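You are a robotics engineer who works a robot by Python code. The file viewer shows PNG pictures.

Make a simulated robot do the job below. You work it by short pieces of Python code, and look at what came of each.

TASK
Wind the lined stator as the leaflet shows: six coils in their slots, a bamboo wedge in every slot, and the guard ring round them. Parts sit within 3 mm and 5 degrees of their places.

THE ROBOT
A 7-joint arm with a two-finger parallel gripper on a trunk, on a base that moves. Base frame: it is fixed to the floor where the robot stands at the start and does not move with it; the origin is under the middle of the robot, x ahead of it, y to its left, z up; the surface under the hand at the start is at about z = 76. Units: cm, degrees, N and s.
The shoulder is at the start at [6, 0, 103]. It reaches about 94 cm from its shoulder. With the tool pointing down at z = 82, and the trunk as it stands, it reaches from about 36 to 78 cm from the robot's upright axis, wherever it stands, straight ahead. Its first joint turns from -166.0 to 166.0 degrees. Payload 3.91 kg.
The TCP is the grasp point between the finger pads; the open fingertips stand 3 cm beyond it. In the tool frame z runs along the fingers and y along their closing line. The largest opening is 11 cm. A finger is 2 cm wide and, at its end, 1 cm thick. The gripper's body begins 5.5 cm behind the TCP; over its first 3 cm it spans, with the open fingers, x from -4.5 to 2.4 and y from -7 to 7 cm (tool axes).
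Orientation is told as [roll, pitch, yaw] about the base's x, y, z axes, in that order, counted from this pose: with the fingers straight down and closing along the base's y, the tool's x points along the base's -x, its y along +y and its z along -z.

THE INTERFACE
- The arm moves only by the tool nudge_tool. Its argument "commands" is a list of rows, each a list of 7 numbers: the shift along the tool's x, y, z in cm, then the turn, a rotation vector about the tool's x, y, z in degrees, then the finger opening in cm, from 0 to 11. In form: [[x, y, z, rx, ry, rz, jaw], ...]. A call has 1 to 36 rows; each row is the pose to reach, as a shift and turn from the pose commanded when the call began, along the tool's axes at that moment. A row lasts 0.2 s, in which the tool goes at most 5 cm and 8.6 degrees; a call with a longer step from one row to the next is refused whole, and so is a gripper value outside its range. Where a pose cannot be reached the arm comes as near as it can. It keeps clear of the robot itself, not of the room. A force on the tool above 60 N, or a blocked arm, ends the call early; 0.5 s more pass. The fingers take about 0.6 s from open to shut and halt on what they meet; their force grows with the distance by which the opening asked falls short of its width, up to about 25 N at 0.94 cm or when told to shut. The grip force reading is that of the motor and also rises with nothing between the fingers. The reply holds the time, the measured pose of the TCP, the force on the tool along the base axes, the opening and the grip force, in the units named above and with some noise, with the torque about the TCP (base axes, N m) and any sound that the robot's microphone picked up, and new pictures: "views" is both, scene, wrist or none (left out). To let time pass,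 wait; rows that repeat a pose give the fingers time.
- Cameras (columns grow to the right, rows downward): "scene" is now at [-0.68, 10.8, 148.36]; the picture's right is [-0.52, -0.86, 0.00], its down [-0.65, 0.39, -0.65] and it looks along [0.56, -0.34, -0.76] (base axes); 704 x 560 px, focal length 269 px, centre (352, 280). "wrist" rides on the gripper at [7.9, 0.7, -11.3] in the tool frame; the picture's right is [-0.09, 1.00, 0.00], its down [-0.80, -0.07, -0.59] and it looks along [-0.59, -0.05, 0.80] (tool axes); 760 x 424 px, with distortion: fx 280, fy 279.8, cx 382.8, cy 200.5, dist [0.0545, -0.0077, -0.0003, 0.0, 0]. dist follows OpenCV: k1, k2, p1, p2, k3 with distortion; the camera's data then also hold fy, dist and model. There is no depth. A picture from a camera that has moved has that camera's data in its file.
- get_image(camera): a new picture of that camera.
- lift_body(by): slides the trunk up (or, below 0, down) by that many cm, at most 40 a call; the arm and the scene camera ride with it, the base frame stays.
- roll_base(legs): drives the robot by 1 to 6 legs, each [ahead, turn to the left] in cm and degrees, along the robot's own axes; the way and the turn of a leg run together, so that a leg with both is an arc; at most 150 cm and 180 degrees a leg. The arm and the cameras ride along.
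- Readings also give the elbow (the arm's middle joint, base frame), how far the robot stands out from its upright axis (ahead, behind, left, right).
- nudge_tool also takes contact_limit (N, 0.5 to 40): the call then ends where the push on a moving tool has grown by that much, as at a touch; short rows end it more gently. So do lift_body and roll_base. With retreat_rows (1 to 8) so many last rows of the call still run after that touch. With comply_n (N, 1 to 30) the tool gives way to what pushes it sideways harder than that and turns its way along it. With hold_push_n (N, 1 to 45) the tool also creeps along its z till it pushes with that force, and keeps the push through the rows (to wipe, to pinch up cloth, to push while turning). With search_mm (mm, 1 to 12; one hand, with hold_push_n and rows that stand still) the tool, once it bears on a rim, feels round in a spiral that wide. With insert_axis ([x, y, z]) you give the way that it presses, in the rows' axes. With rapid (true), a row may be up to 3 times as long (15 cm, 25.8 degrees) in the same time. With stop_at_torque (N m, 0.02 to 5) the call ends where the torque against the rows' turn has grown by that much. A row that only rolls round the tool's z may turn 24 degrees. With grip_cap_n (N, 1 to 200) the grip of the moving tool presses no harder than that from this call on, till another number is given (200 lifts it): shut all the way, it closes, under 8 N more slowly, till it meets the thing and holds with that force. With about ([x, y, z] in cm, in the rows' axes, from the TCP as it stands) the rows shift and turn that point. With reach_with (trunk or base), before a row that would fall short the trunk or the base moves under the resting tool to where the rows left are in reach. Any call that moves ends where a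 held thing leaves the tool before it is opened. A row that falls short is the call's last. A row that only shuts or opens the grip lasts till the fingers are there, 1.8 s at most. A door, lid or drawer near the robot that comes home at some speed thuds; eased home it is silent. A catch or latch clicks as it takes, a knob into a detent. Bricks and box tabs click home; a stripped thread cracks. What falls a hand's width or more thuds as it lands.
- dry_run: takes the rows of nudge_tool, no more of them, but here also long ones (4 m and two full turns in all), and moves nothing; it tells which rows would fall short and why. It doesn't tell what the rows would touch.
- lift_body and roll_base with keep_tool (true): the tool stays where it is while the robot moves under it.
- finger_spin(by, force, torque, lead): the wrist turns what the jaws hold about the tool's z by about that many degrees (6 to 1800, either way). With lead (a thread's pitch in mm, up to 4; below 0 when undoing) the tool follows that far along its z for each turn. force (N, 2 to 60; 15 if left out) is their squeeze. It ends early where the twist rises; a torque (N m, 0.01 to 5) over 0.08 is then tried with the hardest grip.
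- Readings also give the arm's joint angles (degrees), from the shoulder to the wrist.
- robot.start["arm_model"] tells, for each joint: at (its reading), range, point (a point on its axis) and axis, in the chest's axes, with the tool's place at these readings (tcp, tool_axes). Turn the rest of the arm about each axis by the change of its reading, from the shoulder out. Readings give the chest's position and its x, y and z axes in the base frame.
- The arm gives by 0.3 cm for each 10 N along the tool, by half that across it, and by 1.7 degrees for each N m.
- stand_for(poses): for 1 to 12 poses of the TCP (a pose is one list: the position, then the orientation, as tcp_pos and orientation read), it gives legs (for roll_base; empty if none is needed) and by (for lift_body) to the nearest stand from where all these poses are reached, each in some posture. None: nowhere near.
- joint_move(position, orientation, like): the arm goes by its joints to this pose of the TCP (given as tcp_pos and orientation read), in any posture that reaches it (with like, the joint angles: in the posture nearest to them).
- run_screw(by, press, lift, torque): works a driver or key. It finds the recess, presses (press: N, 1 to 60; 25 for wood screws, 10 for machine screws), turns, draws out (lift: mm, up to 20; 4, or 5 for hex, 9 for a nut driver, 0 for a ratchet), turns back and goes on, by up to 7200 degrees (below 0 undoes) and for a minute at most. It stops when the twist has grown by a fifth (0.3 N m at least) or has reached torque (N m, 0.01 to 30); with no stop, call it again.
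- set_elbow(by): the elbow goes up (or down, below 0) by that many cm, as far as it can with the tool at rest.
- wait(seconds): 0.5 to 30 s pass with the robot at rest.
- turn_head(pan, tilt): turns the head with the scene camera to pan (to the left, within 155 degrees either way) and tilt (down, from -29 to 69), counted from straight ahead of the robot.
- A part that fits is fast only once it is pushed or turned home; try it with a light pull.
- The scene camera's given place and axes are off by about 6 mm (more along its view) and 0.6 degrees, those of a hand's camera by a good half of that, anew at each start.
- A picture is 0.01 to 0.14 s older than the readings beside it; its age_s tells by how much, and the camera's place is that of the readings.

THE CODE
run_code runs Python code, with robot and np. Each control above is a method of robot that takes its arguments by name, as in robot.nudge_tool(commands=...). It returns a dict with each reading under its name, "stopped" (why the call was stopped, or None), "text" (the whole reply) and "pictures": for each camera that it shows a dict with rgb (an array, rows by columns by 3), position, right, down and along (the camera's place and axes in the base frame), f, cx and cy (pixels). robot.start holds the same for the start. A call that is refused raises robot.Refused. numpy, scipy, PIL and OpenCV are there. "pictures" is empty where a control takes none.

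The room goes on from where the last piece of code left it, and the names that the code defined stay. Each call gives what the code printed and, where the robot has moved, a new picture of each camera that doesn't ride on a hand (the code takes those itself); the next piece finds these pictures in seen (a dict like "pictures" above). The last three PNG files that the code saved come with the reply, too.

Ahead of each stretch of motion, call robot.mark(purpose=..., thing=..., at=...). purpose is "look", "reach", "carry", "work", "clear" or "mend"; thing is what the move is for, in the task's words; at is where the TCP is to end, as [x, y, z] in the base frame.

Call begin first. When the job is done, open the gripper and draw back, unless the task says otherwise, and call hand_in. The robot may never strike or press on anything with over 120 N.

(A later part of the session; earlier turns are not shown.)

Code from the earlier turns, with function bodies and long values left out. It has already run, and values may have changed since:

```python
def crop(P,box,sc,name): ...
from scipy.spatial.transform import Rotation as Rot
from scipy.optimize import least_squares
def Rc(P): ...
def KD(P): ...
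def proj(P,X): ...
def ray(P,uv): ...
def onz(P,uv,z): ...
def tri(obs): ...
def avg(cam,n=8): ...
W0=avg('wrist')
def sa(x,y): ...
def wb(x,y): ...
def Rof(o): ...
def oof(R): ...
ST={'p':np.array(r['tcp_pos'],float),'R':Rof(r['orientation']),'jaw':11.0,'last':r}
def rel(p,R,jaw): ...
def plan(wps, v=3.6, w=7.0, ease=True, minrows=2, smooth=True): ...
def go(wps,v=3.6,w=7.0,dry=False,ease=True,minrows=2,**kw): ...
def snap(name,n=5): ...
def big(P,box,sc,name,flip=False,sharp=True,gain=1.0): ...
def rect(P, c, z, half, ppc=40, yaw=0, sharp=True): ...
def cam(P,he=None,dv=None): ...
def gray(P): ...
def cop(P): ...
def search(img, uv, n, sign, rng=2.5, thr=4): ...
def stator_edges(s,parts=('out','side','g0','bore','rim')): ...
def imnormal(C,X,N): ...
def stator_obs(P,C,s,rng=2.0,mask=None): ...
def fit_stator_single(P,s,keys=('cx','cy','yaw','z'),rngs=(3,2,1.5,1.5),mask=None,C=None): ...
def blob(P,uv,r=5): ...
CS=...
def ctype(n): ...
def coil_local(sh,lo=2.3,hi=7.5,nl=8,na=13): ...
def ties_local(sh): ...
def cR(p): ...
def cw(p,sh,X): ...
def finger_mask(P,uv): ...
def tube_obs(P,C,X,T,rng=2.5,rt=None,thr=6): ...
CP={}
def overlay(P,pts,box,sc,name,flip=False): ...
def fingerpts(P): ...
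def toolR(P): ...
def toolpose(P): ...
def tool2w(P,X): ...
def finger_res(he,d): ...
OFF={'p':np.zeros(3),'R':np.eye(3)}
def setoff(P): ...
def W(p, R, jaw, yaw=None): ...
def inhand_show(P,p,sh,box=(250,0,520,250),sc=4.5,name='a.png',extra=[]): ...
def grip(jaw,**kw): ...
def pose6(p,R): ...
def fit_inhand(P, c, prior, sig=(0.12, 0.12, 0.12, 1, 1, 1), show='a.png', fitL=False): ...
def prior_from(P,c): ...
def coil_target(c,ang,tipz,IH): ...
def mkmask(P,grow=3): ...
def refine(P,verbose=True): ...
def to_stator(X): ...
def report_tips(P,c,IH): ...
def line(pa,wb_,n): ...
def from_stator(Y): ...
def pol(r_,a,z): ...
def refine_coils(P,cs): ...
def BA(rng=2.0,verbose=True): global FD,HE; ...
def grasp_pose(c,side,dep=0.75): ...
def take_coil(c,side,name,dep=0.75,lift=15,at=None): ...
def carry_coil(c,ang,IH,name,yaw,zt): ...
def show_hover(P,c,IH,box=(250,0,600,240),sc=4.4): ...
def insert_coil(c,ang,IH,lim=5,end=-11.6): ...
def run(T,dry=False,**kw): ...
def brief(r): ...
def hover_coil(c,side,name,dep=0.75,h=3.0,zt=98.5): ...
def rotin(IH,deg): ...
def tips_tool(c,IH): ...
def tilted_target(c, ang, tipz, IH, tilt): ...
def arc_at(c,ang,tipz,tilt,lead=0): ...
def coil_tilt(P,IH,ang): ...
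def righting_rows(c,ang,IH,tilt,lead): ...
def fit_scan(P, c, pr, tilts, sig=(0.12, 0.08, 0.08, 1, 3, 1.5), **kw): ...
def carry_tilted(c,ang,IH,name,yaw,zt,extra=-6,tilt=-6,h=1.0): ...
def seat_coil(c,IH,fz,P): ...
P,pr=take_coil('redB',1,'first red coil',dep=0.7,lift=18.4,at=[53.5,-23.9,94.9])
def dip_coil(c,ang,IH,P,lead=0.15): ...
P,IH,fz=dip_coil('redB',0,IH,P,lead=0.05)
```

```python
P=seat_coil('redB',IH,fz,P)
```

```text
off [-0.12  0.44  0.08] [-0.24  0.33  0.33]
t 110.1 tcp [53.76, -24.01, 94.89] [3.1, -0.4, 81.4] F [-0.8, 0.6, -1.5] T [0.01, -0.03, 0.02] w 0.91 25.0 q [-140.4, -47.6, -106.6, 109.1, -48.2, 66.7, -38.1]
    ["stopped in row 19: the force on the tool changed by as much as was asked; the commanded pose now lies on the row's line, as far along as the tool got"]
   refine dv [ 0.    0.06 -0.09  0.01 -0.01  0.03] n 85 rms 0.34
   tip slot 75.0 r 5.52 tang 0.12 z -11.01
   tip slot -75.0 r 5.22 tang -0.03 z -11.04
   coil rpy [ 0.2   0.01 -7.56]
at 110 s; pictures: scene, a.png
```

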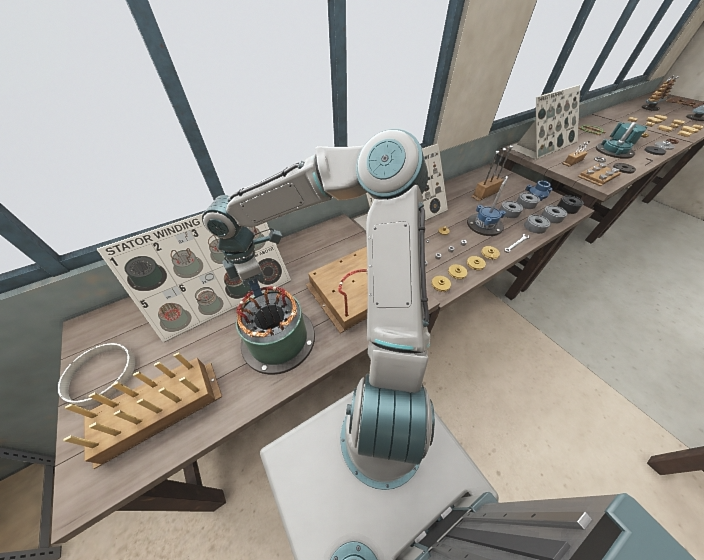

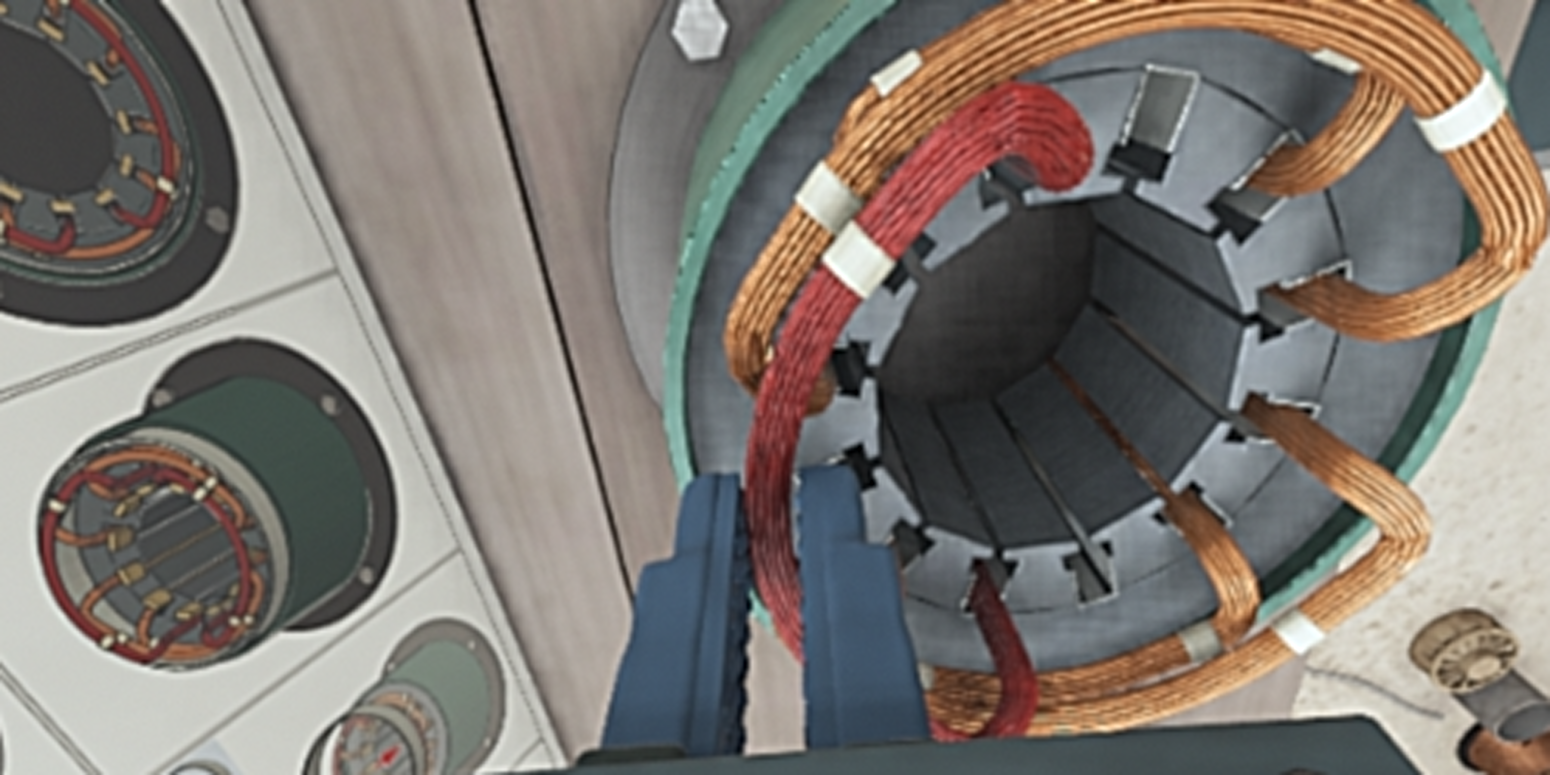

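```python
robot.mark(purpose='clear',thing='first red coil',at=(ST['p']+[0,0,5]).tolist())
grip(2.2)
OFF0=np.array([0.0,.36,.06])
P=hover_coil('redA',1,'second red coil',dep=0.7,zt=99);refine_coils(P,['redA']);setoff(P)
inhand_show(P,CP['redA'],CS['red'],box=(150,0,600,260),sc=3.3,extra=[(fingerpts(P),(255,0,0))])
print(robot.dry_run(commands=[rel([42,-47.5,112],Rof([0,0,82]),2.6),rel([41,-35,112.5],Rof([0,0,-7]),2.6),rel([40.5,-22.2,112.5],Rof([3,0,-98]),2.6),rel([40.5,-22.2,95],Rof([3,0,-98]),2.6)])['text'])
```

```text
t 110.7 tcp [53.76, -23.99, 94.88] [3.1, -0.5, 81.4] F [-0.3, -0.2, 0.4] T [0.0, 0.03, -0.05] w 2.23 0.0 q [-140.4, -47.6, -106.7, 109.1, -48.3, 66.6, -38.1]
    ['mean force: [0.08, 0.22, -0.39]']
    err [0.11 0.34 0.09]
t 113.6 tcp [42.27, -47.82, 97.24] [1.9, 0.2, 82.3] F [-0.4, 0.1, 0.3] T [-0.02, -0.01, -0.02] w 2.57 0.1 q [-96.6, -46.8, -94.9, 118.3, -51.1, 69.6, -66.9]
    err [0.09 0.16 0.18]
   refine dv [-0.05  0.01  0.   -0.01  0.01 -0.  ] n 20 rms 0.48
   off [-0.05  0.31  0.22] [-0.1   0.46 -0.07]
would fall short: row 3, 4 (row 3: joint 6, 7 at its end (1 is at the shoulder); short by 0.3 cm and 9.0 degrees; another posture of the arm reaches the last pose; with reach_with the robot looks for a place from which the rows are in reach)
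at 114 s; pictures: scene, a.png
```

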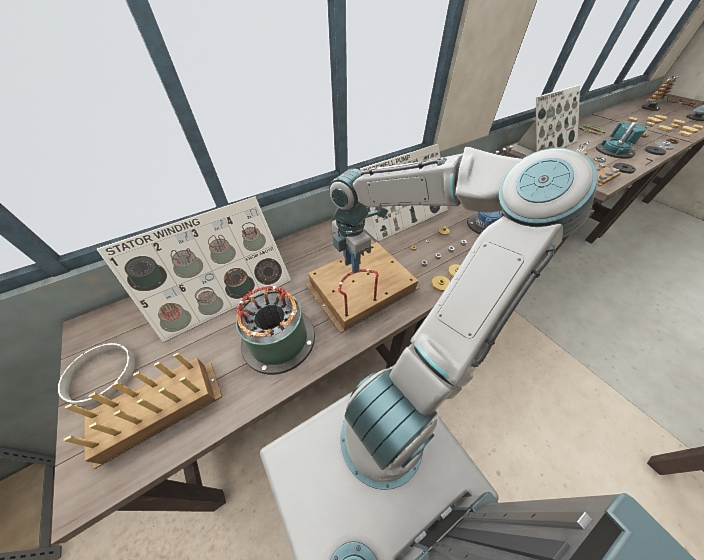

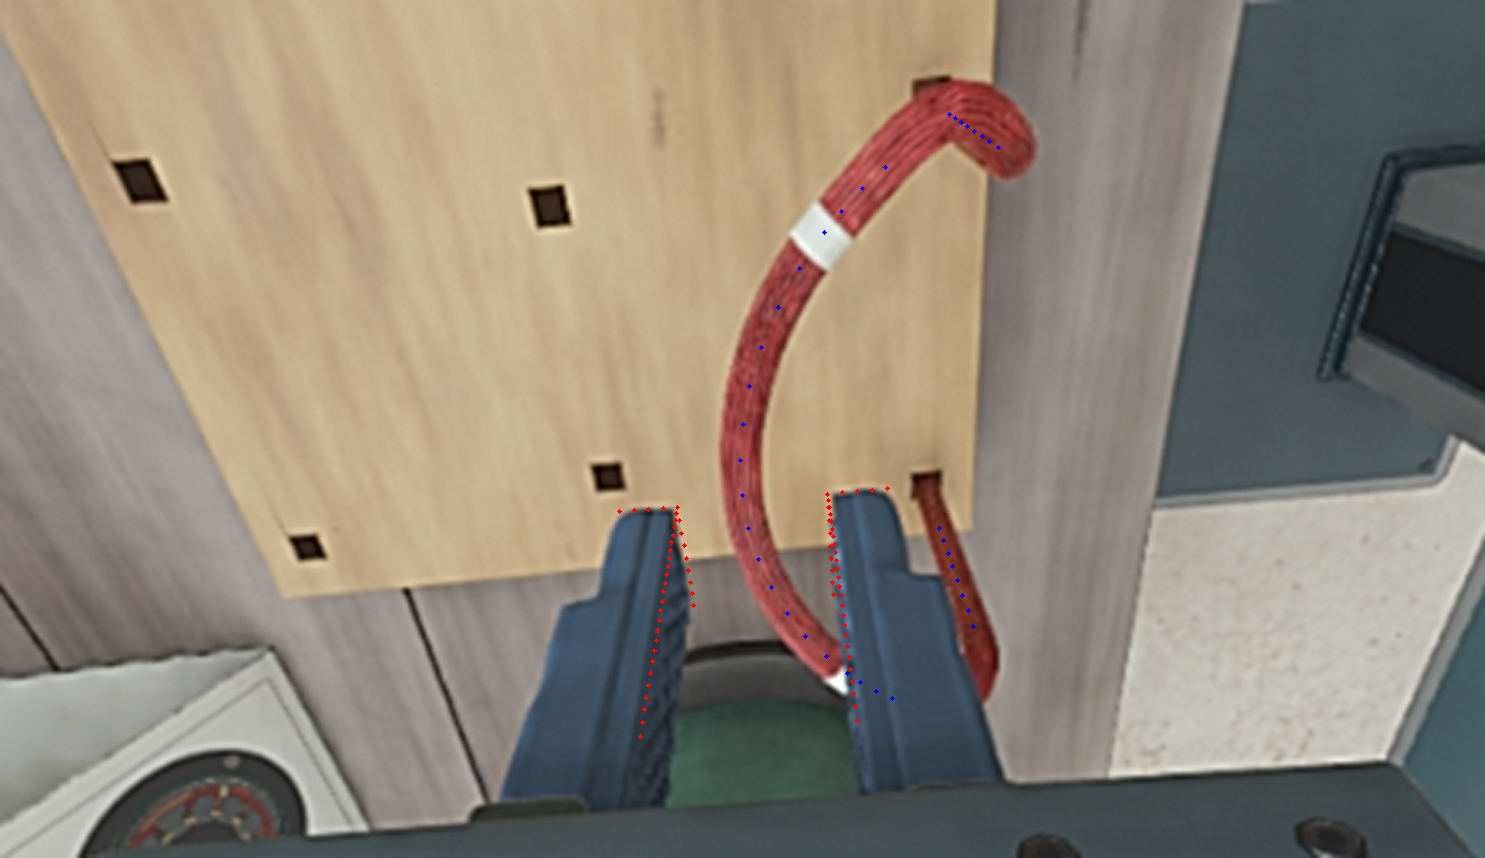

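```python
AM=robot.start['arm_model']
def fk(q,chest=None):
    R=np.eye(3);t=np.zeros(3);pts=[]
    for i in range(7):
        a=np.array(AM['axis'][i]);a=a/np.linalg.norm(a);p=np.array(AM['point'][i]);pts.append(R@p+t)
        Ri=Rot.from_rotvec(a*np.radians(q[i]-AM['at'][i])).as_matrix();t=t+R@(p-Ri@p);R=R@Ri
    return CH[0]+CH[1]@(R@AM['tcp']+t),CH[1]@R@np.array(AM['tool_axes']).T,np.array(pts)@CH[1].T+CH[0]
l=ST['last'];CH=(np.array([1.99,-24.75,103.0]),Rot.from_euler('z',-9.53,degrees=True).as_matrix())
print(l['chest position'],fk(l['joint angles'])[0],l['tcp_pos'],fk(l['joint angles'])[2][3],l['elbow'])
def ik(p,R,q0,wq=0.002,fix=None):
    lo,hi=np.array(AM['range']).T
    def f(q):
        a,b,_=fk(q);e=np.r_[a-p,Rot.from_matrix(b@R.T).as_rotvec(degrees=True)*.5,(q-q0)*wq]
        return e if fix is None else np.r_[e,(q[fix[0]]-fix[1])*.3]
    o=least_squares(f,np.clip(q0,lo+.01,hi-.01),bounds=(lo,hi));return o.x,np.linalg.norm(o.fun[:6])
q=np.array(l['joint angles'])
for z in(112.5,95):
    for q1 in(-100,-120,-140,-160): print(z,q1,*ik(np.array([40.5,-22.2,z]),Rof([3,0,-98]),np.array([q1,-30,-95,120,-30,60,130.]),fix=(0,q1)))
T=plan([([42,-47.5,112.4],[1.5,0,82],2.6),([40.5,-22.2,112.5],[-3,0,-98],2.6),([40.5,-22.2,95],[-3,0,-98],2.6)],v=5,w=8,ease=False);print(len(T));run(T,dry=True)
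T=plan([([42,-47.5,112.4],[1.5,0,82],2.6),([41,-40,112.4],[1.5,0,-98],2.6),([40.5,-22.2,112.5],[-3,0,-98],2.6),([40.5,-22.2,95],[-3,0,-98],2.6)],v=5,w=8.4,ease=False);print(len(T));run(T,dry=True)
```

```text
[1.96, -24.7, 103.05] [ 42.37 -47.71  97.19] [42.27, -47.82, 97.24] [ 10.25 -53.81 128.79] [9.96, -54.12, 129.01]
112.5 -100 [-100.    -29.61  -60.59  118.98  -28.38   75.9   137.81] 0.0005828449814144302
112.5 -120 [-119.99  -52.16  -58.33  118.98  -45.16   92.73  160.06] 0.0013470354484322632
112.5 -140 [-140.     15.05 -133.26  118.97   11.45   68.8    90.61] 0.0016595907883302046
112.5 -160 [-158.6    11.22 -147.    118.78    5.65   67.93   97.75] 0.3218337080215763
95 -100 [-96.96  22.85 -89.93 138.28  33.87  42.28  70.89] 1.4873626726790787
95 -120 [-120.83  -32.77  -90.06  136.96  -46.72   50.27  151.48] 0.29197092063574004
95 -140 [-140.     -9.28 -120.29  136.65  -15.03   36.69  119.59] 0.0015007866748009604
95 -160 [-160.     -6.18 -142.14  136.65   -7.91   35.83  112.4 ] 0.0014823993282397619
30
would fall short: row 27, 28, 29, 30 (row 27: joint 6, 7 at its end (1 is at the shoulder); short by 0.1 cm and 7.0 degrees; another posture of the arm reaches the last pose; with reach_with the robot looks for a place from which the rows are in reach)
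32
would fall short: row 26, 27, 28, 29, 30, 31, 32 (row 26: joint 6, 7 at its end (1 is at the shoulder); short by 0.2 cm and 32.0 degrees; another posture of the arm reaches the last pose; with reach_with the robot looks for a place from which the rows are in reach)
at 114 s; pictures: scene
```

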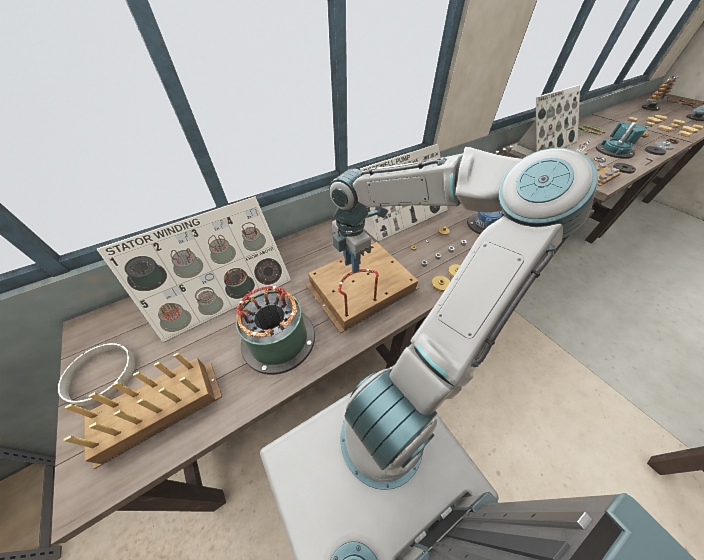

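```python
def dr(wps,v=5,w=8.4):
    T=plan(wps,v=v,w=w,ease=False);idx=np.unique(np.round(np.linspace(0,len(T)-1,min(36,len(T)))).astype(int));T=T[idx]
    print(len(T),robot.dry_run(commands=[rel(q[:3],Rof(q[3:6]),q[6]) for q in T])['text'])
A_=([42,-47.5,112.4],[1.5,0,82],2.6);E_=[([40.5,-22.2,112.5],[-3,0,-98],2.6),([40.5,-22.2,95],[-3,0,-98],2.6)]
dr([A_,([40.5,-22.2,112.5],[0,0,82],2.6)]+E_)
dr([A_,([40.5,-22.2,112.5],[0,0,0],2.6)]+E_)
dr([A_,([48,-25,112.5],[0,0,0],2.6)]+E_)
dr([([42,-47.5,108],[1.5,0,82],2.6),([41,-37,108],[0,0,0],2.6),([40.5,-22.2,112],[-3,0,-98],2.6),E_[1]])
dr([A_,([40.5,-22.2,112.5],[0,0,-8],2.6)])
dr([A_,([40.5,-22.2,112.5],[0,0,-60],2.6)])
dr([A_,([40.5,-22.2,112.5],[0,0,200],2.6),([40.5,-22.2,112.5],[-3,0,262],2.6),([40.5,-22.2,95],[-3,0,262],2.6)])
```

```text
34 would fall short: row 31, 32, 33, 34 (row 31: joint 6, 7 at its end (1 is at the shoulder); short by 0.1 cm and 8.0 degrees; another posture of the arm reaches the last pose; with reach_with the robot looks for a place from which the rows are in reach)
29 would fall short: row 26, 27, 28, 29 (row 26: joint 6, 7 at its end (1 is at the shoulder); short by 0.1 cm and 7.0 degrees; another posture of the arm reaches the last pose; with reach_with the robot looks for a place from which the rows are in reach)
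29 would fall short: row 26, 27, 28, 29 (row 26: joint 6, 7 at its end (1 is at the shoulder); short by 0.1 cm and 7.0 degrees; another posture of the arm reaches the last pose; with reach_with the robot looks for a place from which the rows are in reach)
28 would fall short: row 25, 26, 27, 28 (row 25: joint 6, 7 at its end (1 is at the shoulder); short by 0.1 cm and 7.0 degrees; another posture of the arm reaches the last pose; with reach_with the robot looks for a place from which the rows are in reach)
14 every row is in reach
20 every row is in reach
29 would fall short: row 25, 26, 27, 28, 29 (row 25: joint 6, 7 at its end (1 is at the shoulder); short by 0.2 cm and 6.0 degrees; another posture of the arm reaches the last pose; with reach_with the robot looks for a place from which the rows are in reach)
at 114 s; pictures: scene
```

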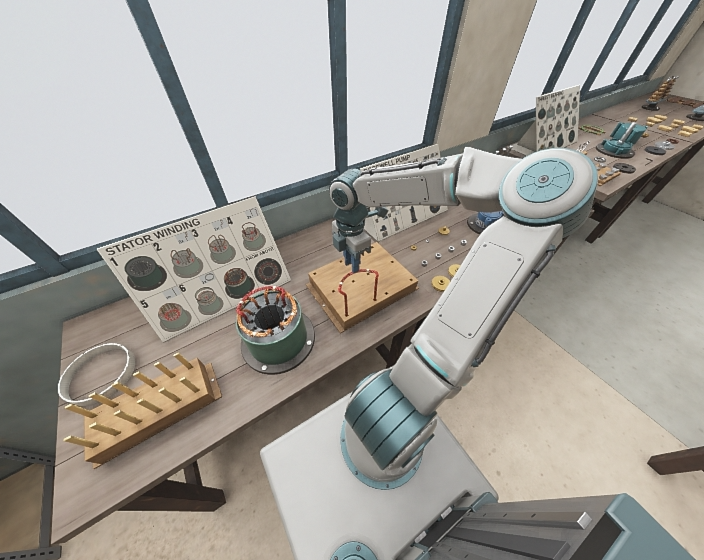

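```python
P,pr=take_coil('redA',1,'second red coil',dep=0.7,lift=18.4,at=[40.6,-22.2,94.9])
IH=fit_scan(P,'redA',pr,np.arange(-14,2,.5))
OFF['p']=OFF0.copy();OFF['R']=np.eye(3)
wend=W(*tilted_target('redA',180,1.1,rotin(IH,-3),-3),0,yaw=-98);print(wend)
go([([41.5,-28,112.6],[0,0,-35],0)])
dr([([*wend[0][:2],112.4],wend[1],0),wend,(wend[0]-[0,0,12.5],wend[1],0)],v=3,w=6)
```

```text
t 115.6 tcp [42.29, -47.43, 94.27] [1.4, 0.1, 82.7] F [0.2, -1.0, 0.1] T [-0.01, 0.0, 0.0] w 0.93 25.2 q [-98.5, -48.6, -98.5, 120.4, -54.7, 65.9, -64.9]
    err [0.06 0.51 0.37]
t 117.9 tcp [42.65, -47.48, 112.65] [1.5, 0.1, 82.7] F [0.0, 0.4, -1.0] T [-0.01, -0.05, -0.01] w 0.93 25.0 q [-90.9, -39.2, -80.6, 103.5, -38.5, 86.8, -75.6]
    err [0.26 0.47 0.35]
   scan (np.float64(19.040289104715626), np.float64(-2.5))
inhand dx [ 0.12  0.03 -0.02 -0.53 -0.99 -0.47 15.42] rms 0.37 nL,nR,nA [18, 12, 8] tips [ True  True] tipres [ 0.09 -0.07]
   t [ 0.12 -0.12  2.28] tips in tool [-4.98  4.08 18.04  5.43  4.17 17.95]
(array([ 41.3 , -22.73, 107.22]), array([  3.49,  -0.53, -97.17]), 0)
t 122.1 tcp [41.71, -27.64, 112.94] [-0.3, 0.4, -34.6] F [0.1, 0.2, -1.9] T [-0.06, 0.03, -0.01] w 0.93 25.3 q [-63.8, -10.0, -51.0, 115.0, -8.1, 72.0, 41.0]
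    err [0.21 0.36 0.34]
17 every row is in reach
at 122 s; pictures: scene, a.png
```

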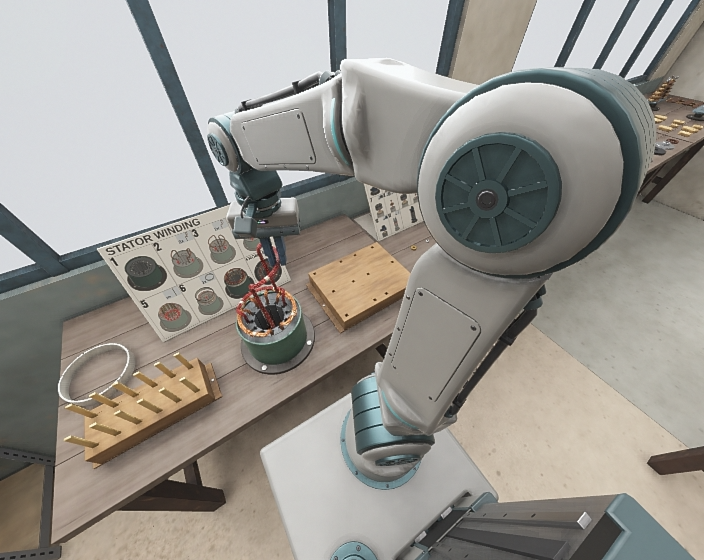

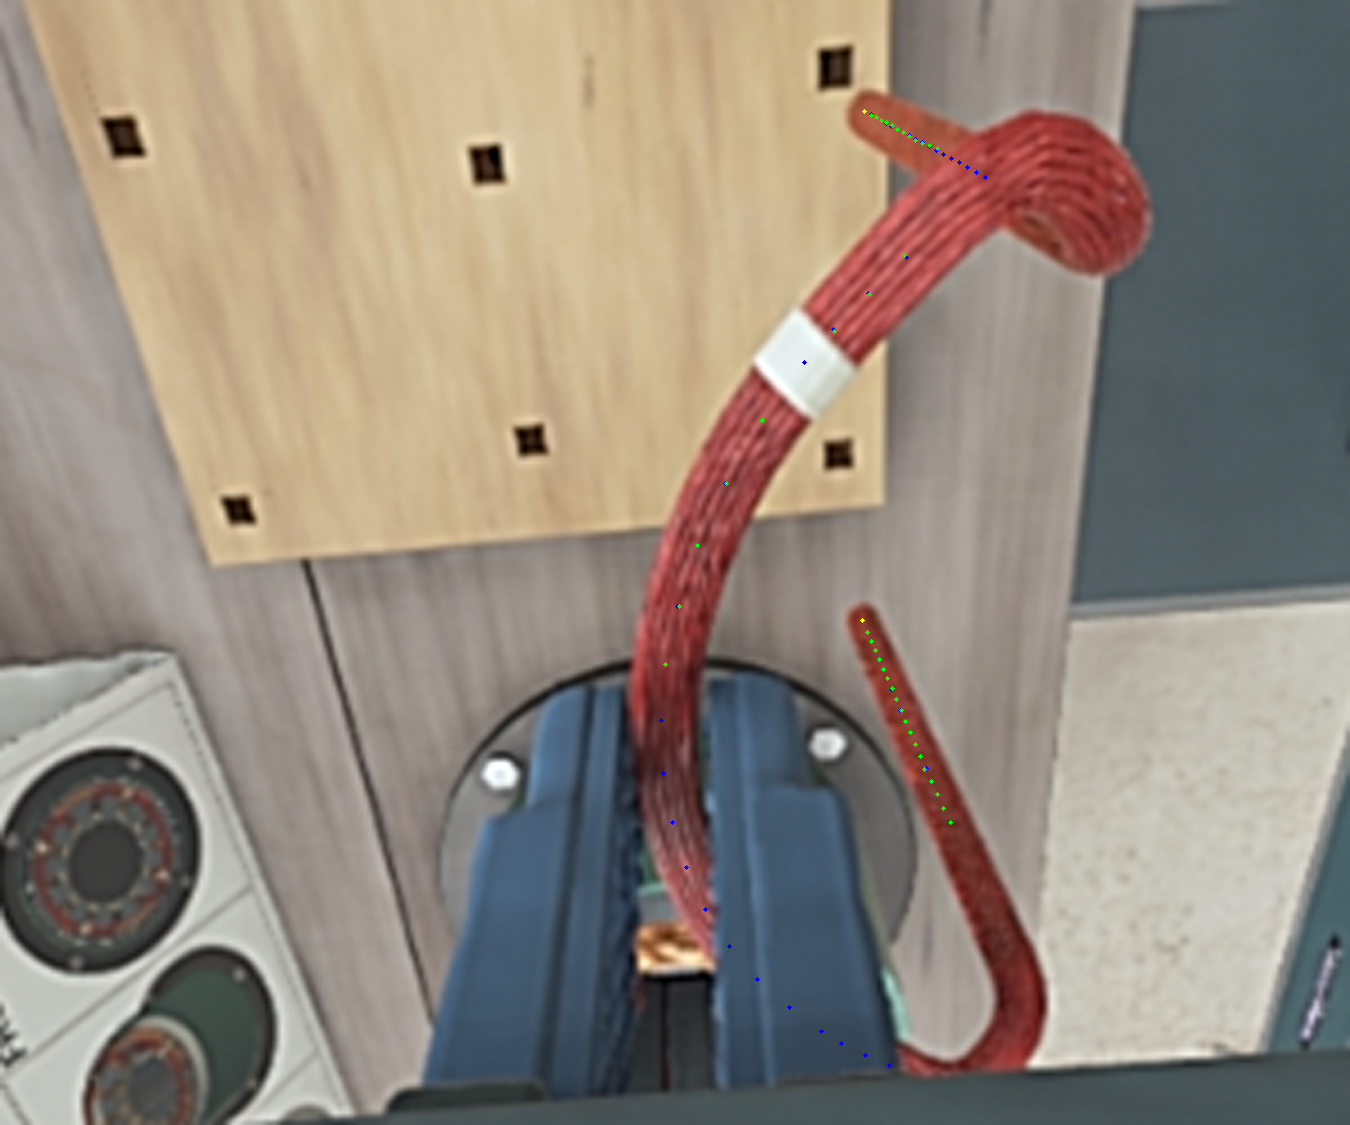

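```python
Q=snap('m',6);I2=fit_scan(Q,'redA',IH,np.arange(-12,2,.5),sig=(.06,.06,.06,.7,3,.7),show='b.png');setoff(Q)
sw=Rot.from_matrix(IH[1].T@I2[1]).as_euler('xyz',degrees=True);print(sw)
OFF0=np.array([0.08,.42,.3])
ex=float(np.clip(sw[1]*0.4,-3,0));tl=float(np.clip(sw[1]+ex,-7,-1))
P,IH=carry_tilted('redA',180,I2,'second red coil',-98,112.4,extra=ex,tilt=tl,h=1.1)
```

```text
scan (np.float64(25.535599530662445), np.float64(-1.0))
inhand dx [-0.01  0.04 -0.   -0.54 -0.49  0.28 15.43] rms 1.45 nL,nR,nA [15, 13, 4] tips [ True  True] tipres [ 0.12 -0.13]
   t [ 0.12 -0.08  2.28] tips in tool [-4.82  3.73 18.19  5.6   3.78 18.  ]
   off [0.16 0.33 0.14] [-0.05  0.5   0.31]
[-0.54 -1.49  0.28]
t 125.2 tcp [41.04, -22.51, 107.08] [3.0, -1.2, -97.3] F [-0.4, -0.1, -1.1] T [0.0, 0.05, 0.03] w 0.93 25.1 q [-53.8, -7.0, -34.7, 124.9, -7.0, 58.5, 110.7]
    err [0.1  0.21 0.18]
   refine dv [-0.01 -0.01  0.   -0.   -0.    0.02] n 54 rms 0.18
   scan (np.float64(28.4450392165091), np.float64(-0.5))
inhand dx [-0.01  0.01  0.01  0.25  0.22 -0.1  15.44] rms 0.35 nL,nR,nA [18, 12, 3] tips [ True  True] tipres [-0.23  0.07]
   t [ 0.11 -0.07  2.29] tips in tool [-4.89  3.49 18.25  5.52  3.55 18.11]
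   tip slot -105.0 r 5.85 tang -0.29 z 0.95
   tip slot 105.0 r 5.16 tang 0.46 z 0.89
   coil rpy [  0.38  -2.78 172.21]
   off [-0.14  0.21  0.19] [-0.07  0.42 -0.05]
at 125 s; pictures: scene, b.png, a.png
```

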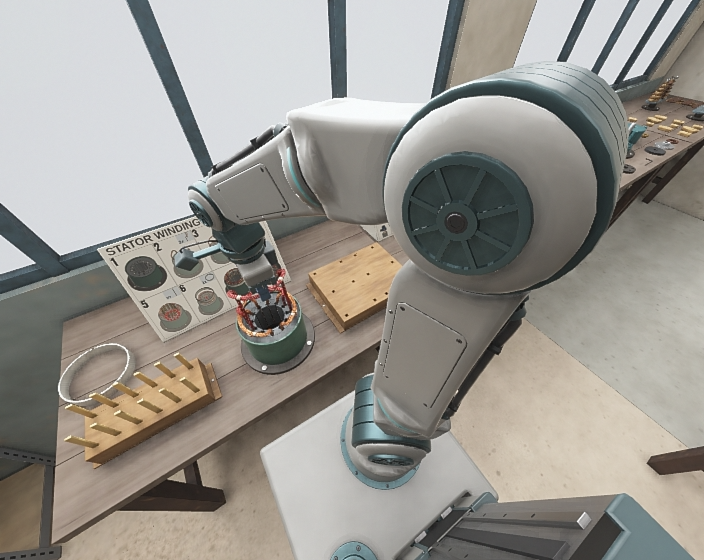

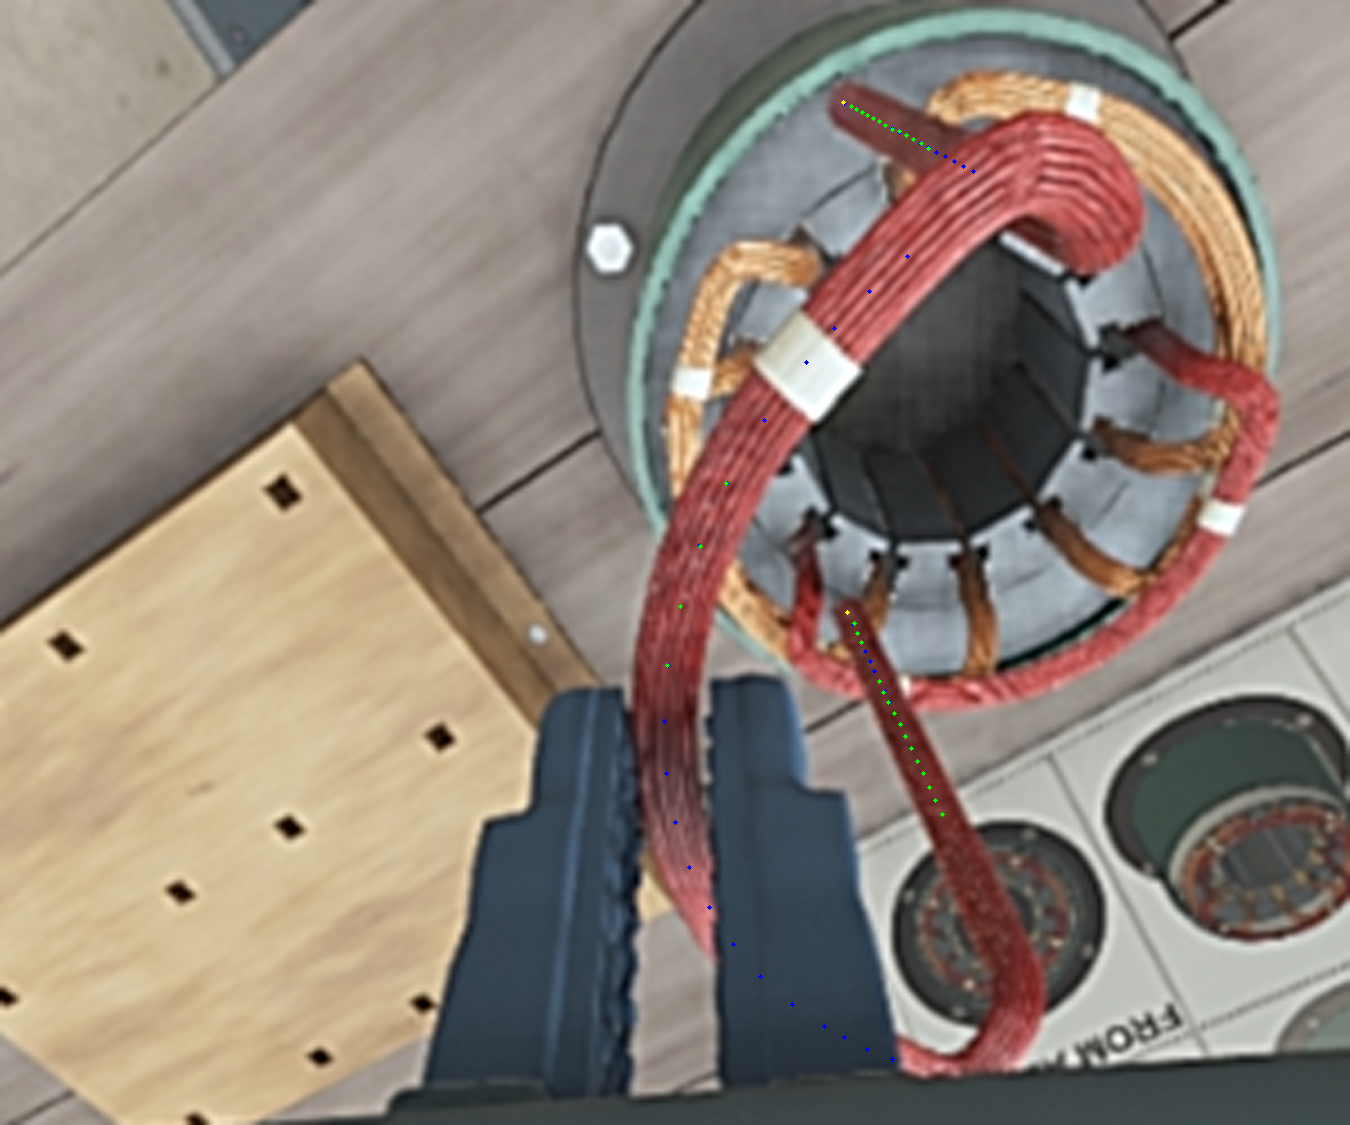

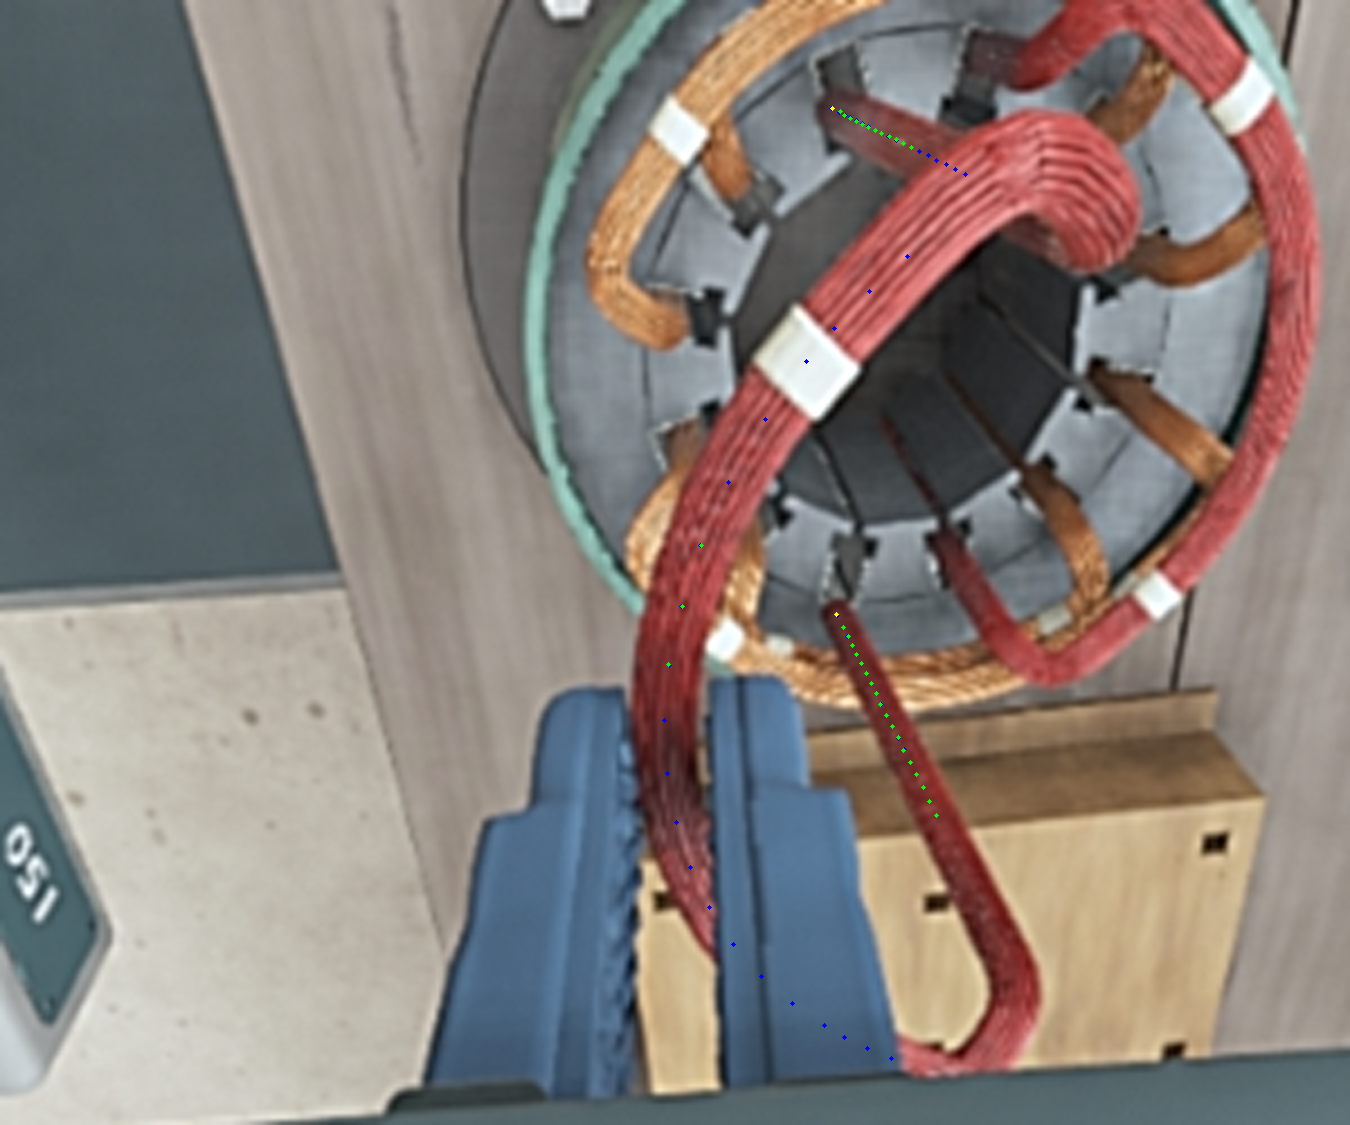

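```python
P,IH,fz=dip_coil('redA',180,IH,P,lead=0.05)
```

```text
t 128.0 tcp [40.6, -22.15, 103.81] [3.5, -0.8, -97.3] F [0.2, -0.8, -2.0] T [-0.03, -0.04, 0.04] w 0.93 25.1 q [-53.2, -4.9, -34.7, 129.2, -5.7, 51.8, 109.7]
    err [-0.01  0.3   0.26]
   refine dv [-0.01 -0.04  0.01 -0.   -0.   -0.04] n 50 rms 0.18
   tip slot -105.0 r 5.36 tang 0.11 z -2.14
   tip slot 105.0 r 5.36 tang -0.11 z -2.16
   coil rpy [  0.1    0.31 172.35]
at 128 s; pictures: scene, a.png
```

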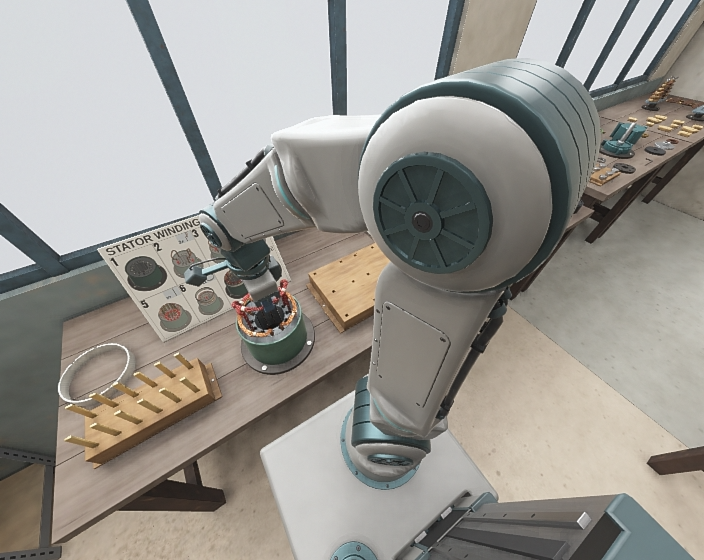

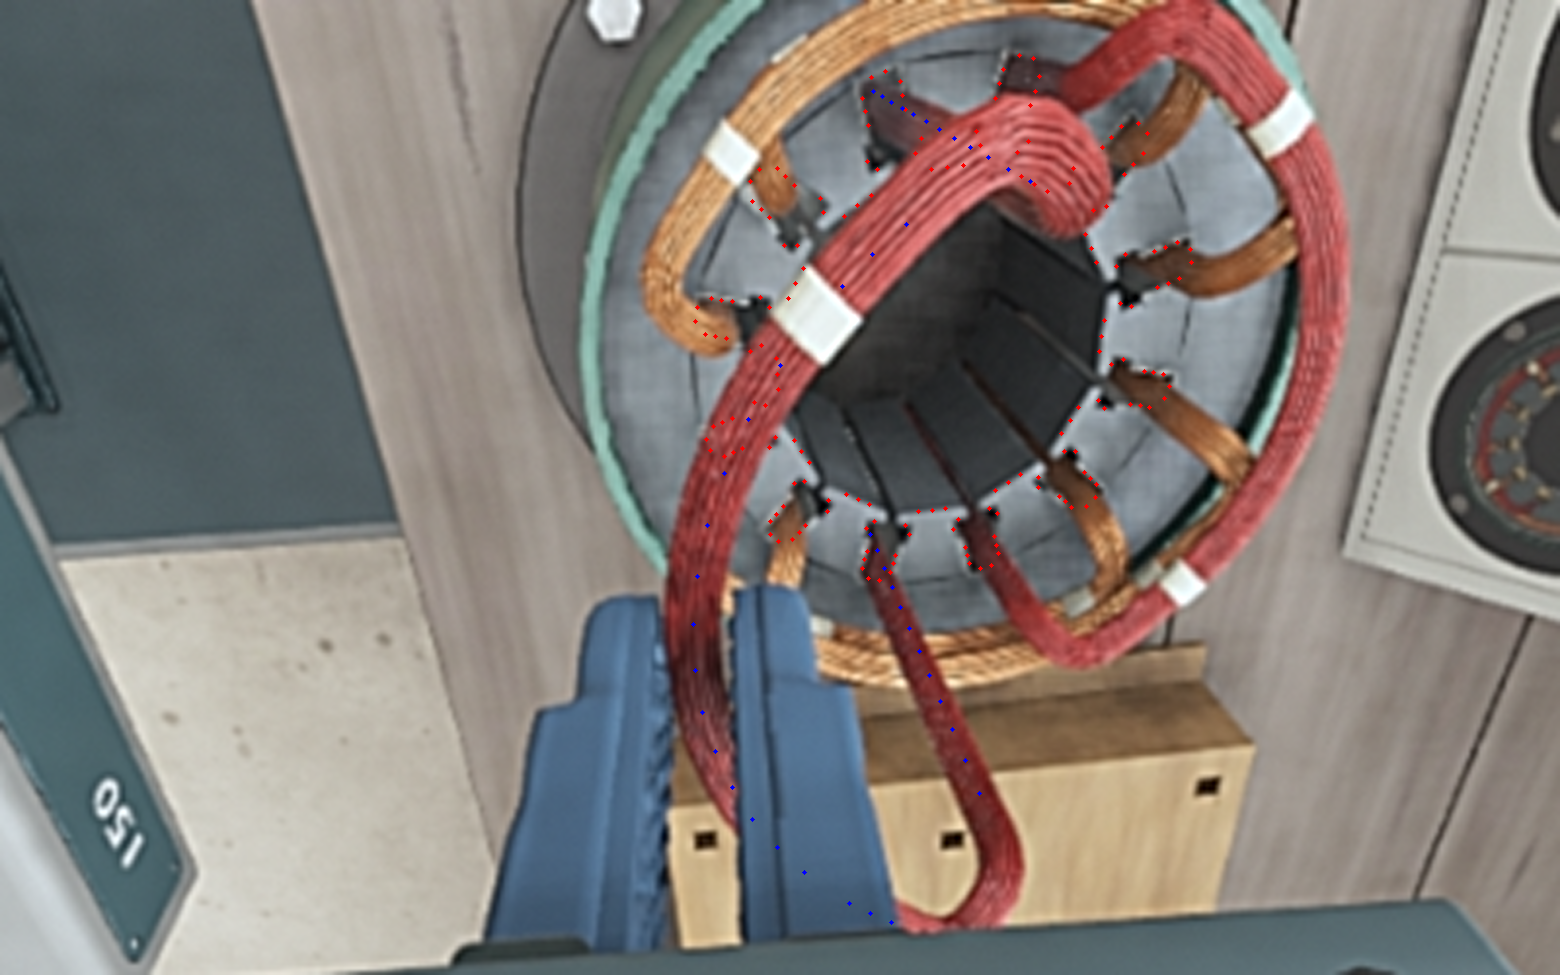

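```python
OFF0=np.array([-.14,.23,.22]);P=seat_coil('redA',IH,fz,P)
S2=avg('scene',8)
big(S2,(50,330,240,480),8,'b.png',sharp=False)
big(W0,(450,60,720,240),6,'c.png');
```

```text
off [-0.12  0.25  0.21] [-0.21  0.13 -0.08]
t 132.4 tcp [40.56, -22.2, 94.85] [3.1, -0.8, -97.3] F [-0.8, 0.5, -1.5] T [0.04, 0.04, -0.03] w 0.93 24.8 q [-54.6, 7.0, -39.9, 136.5, 5.3, 35.3, 98.5]
    ["stopped in row 19: the force on the tool changed by as much as was asked; the commanded pose now lies on the row's line, as far along as the tool got"]
   refine dv [-0.07 -0.01  0.08 -0.01 -0.    0.02] n 75 rms 0.25
   tip slot -105.0 r 5.44 tang -0.03 z -11.03
   tip slot 105.0 r 5.36 tang 0.06 z -11.04
   coil rpy [  0.06   0.06 172.4 ]
at 132 s; pictures: scene, a.png, b.png, c.png
```

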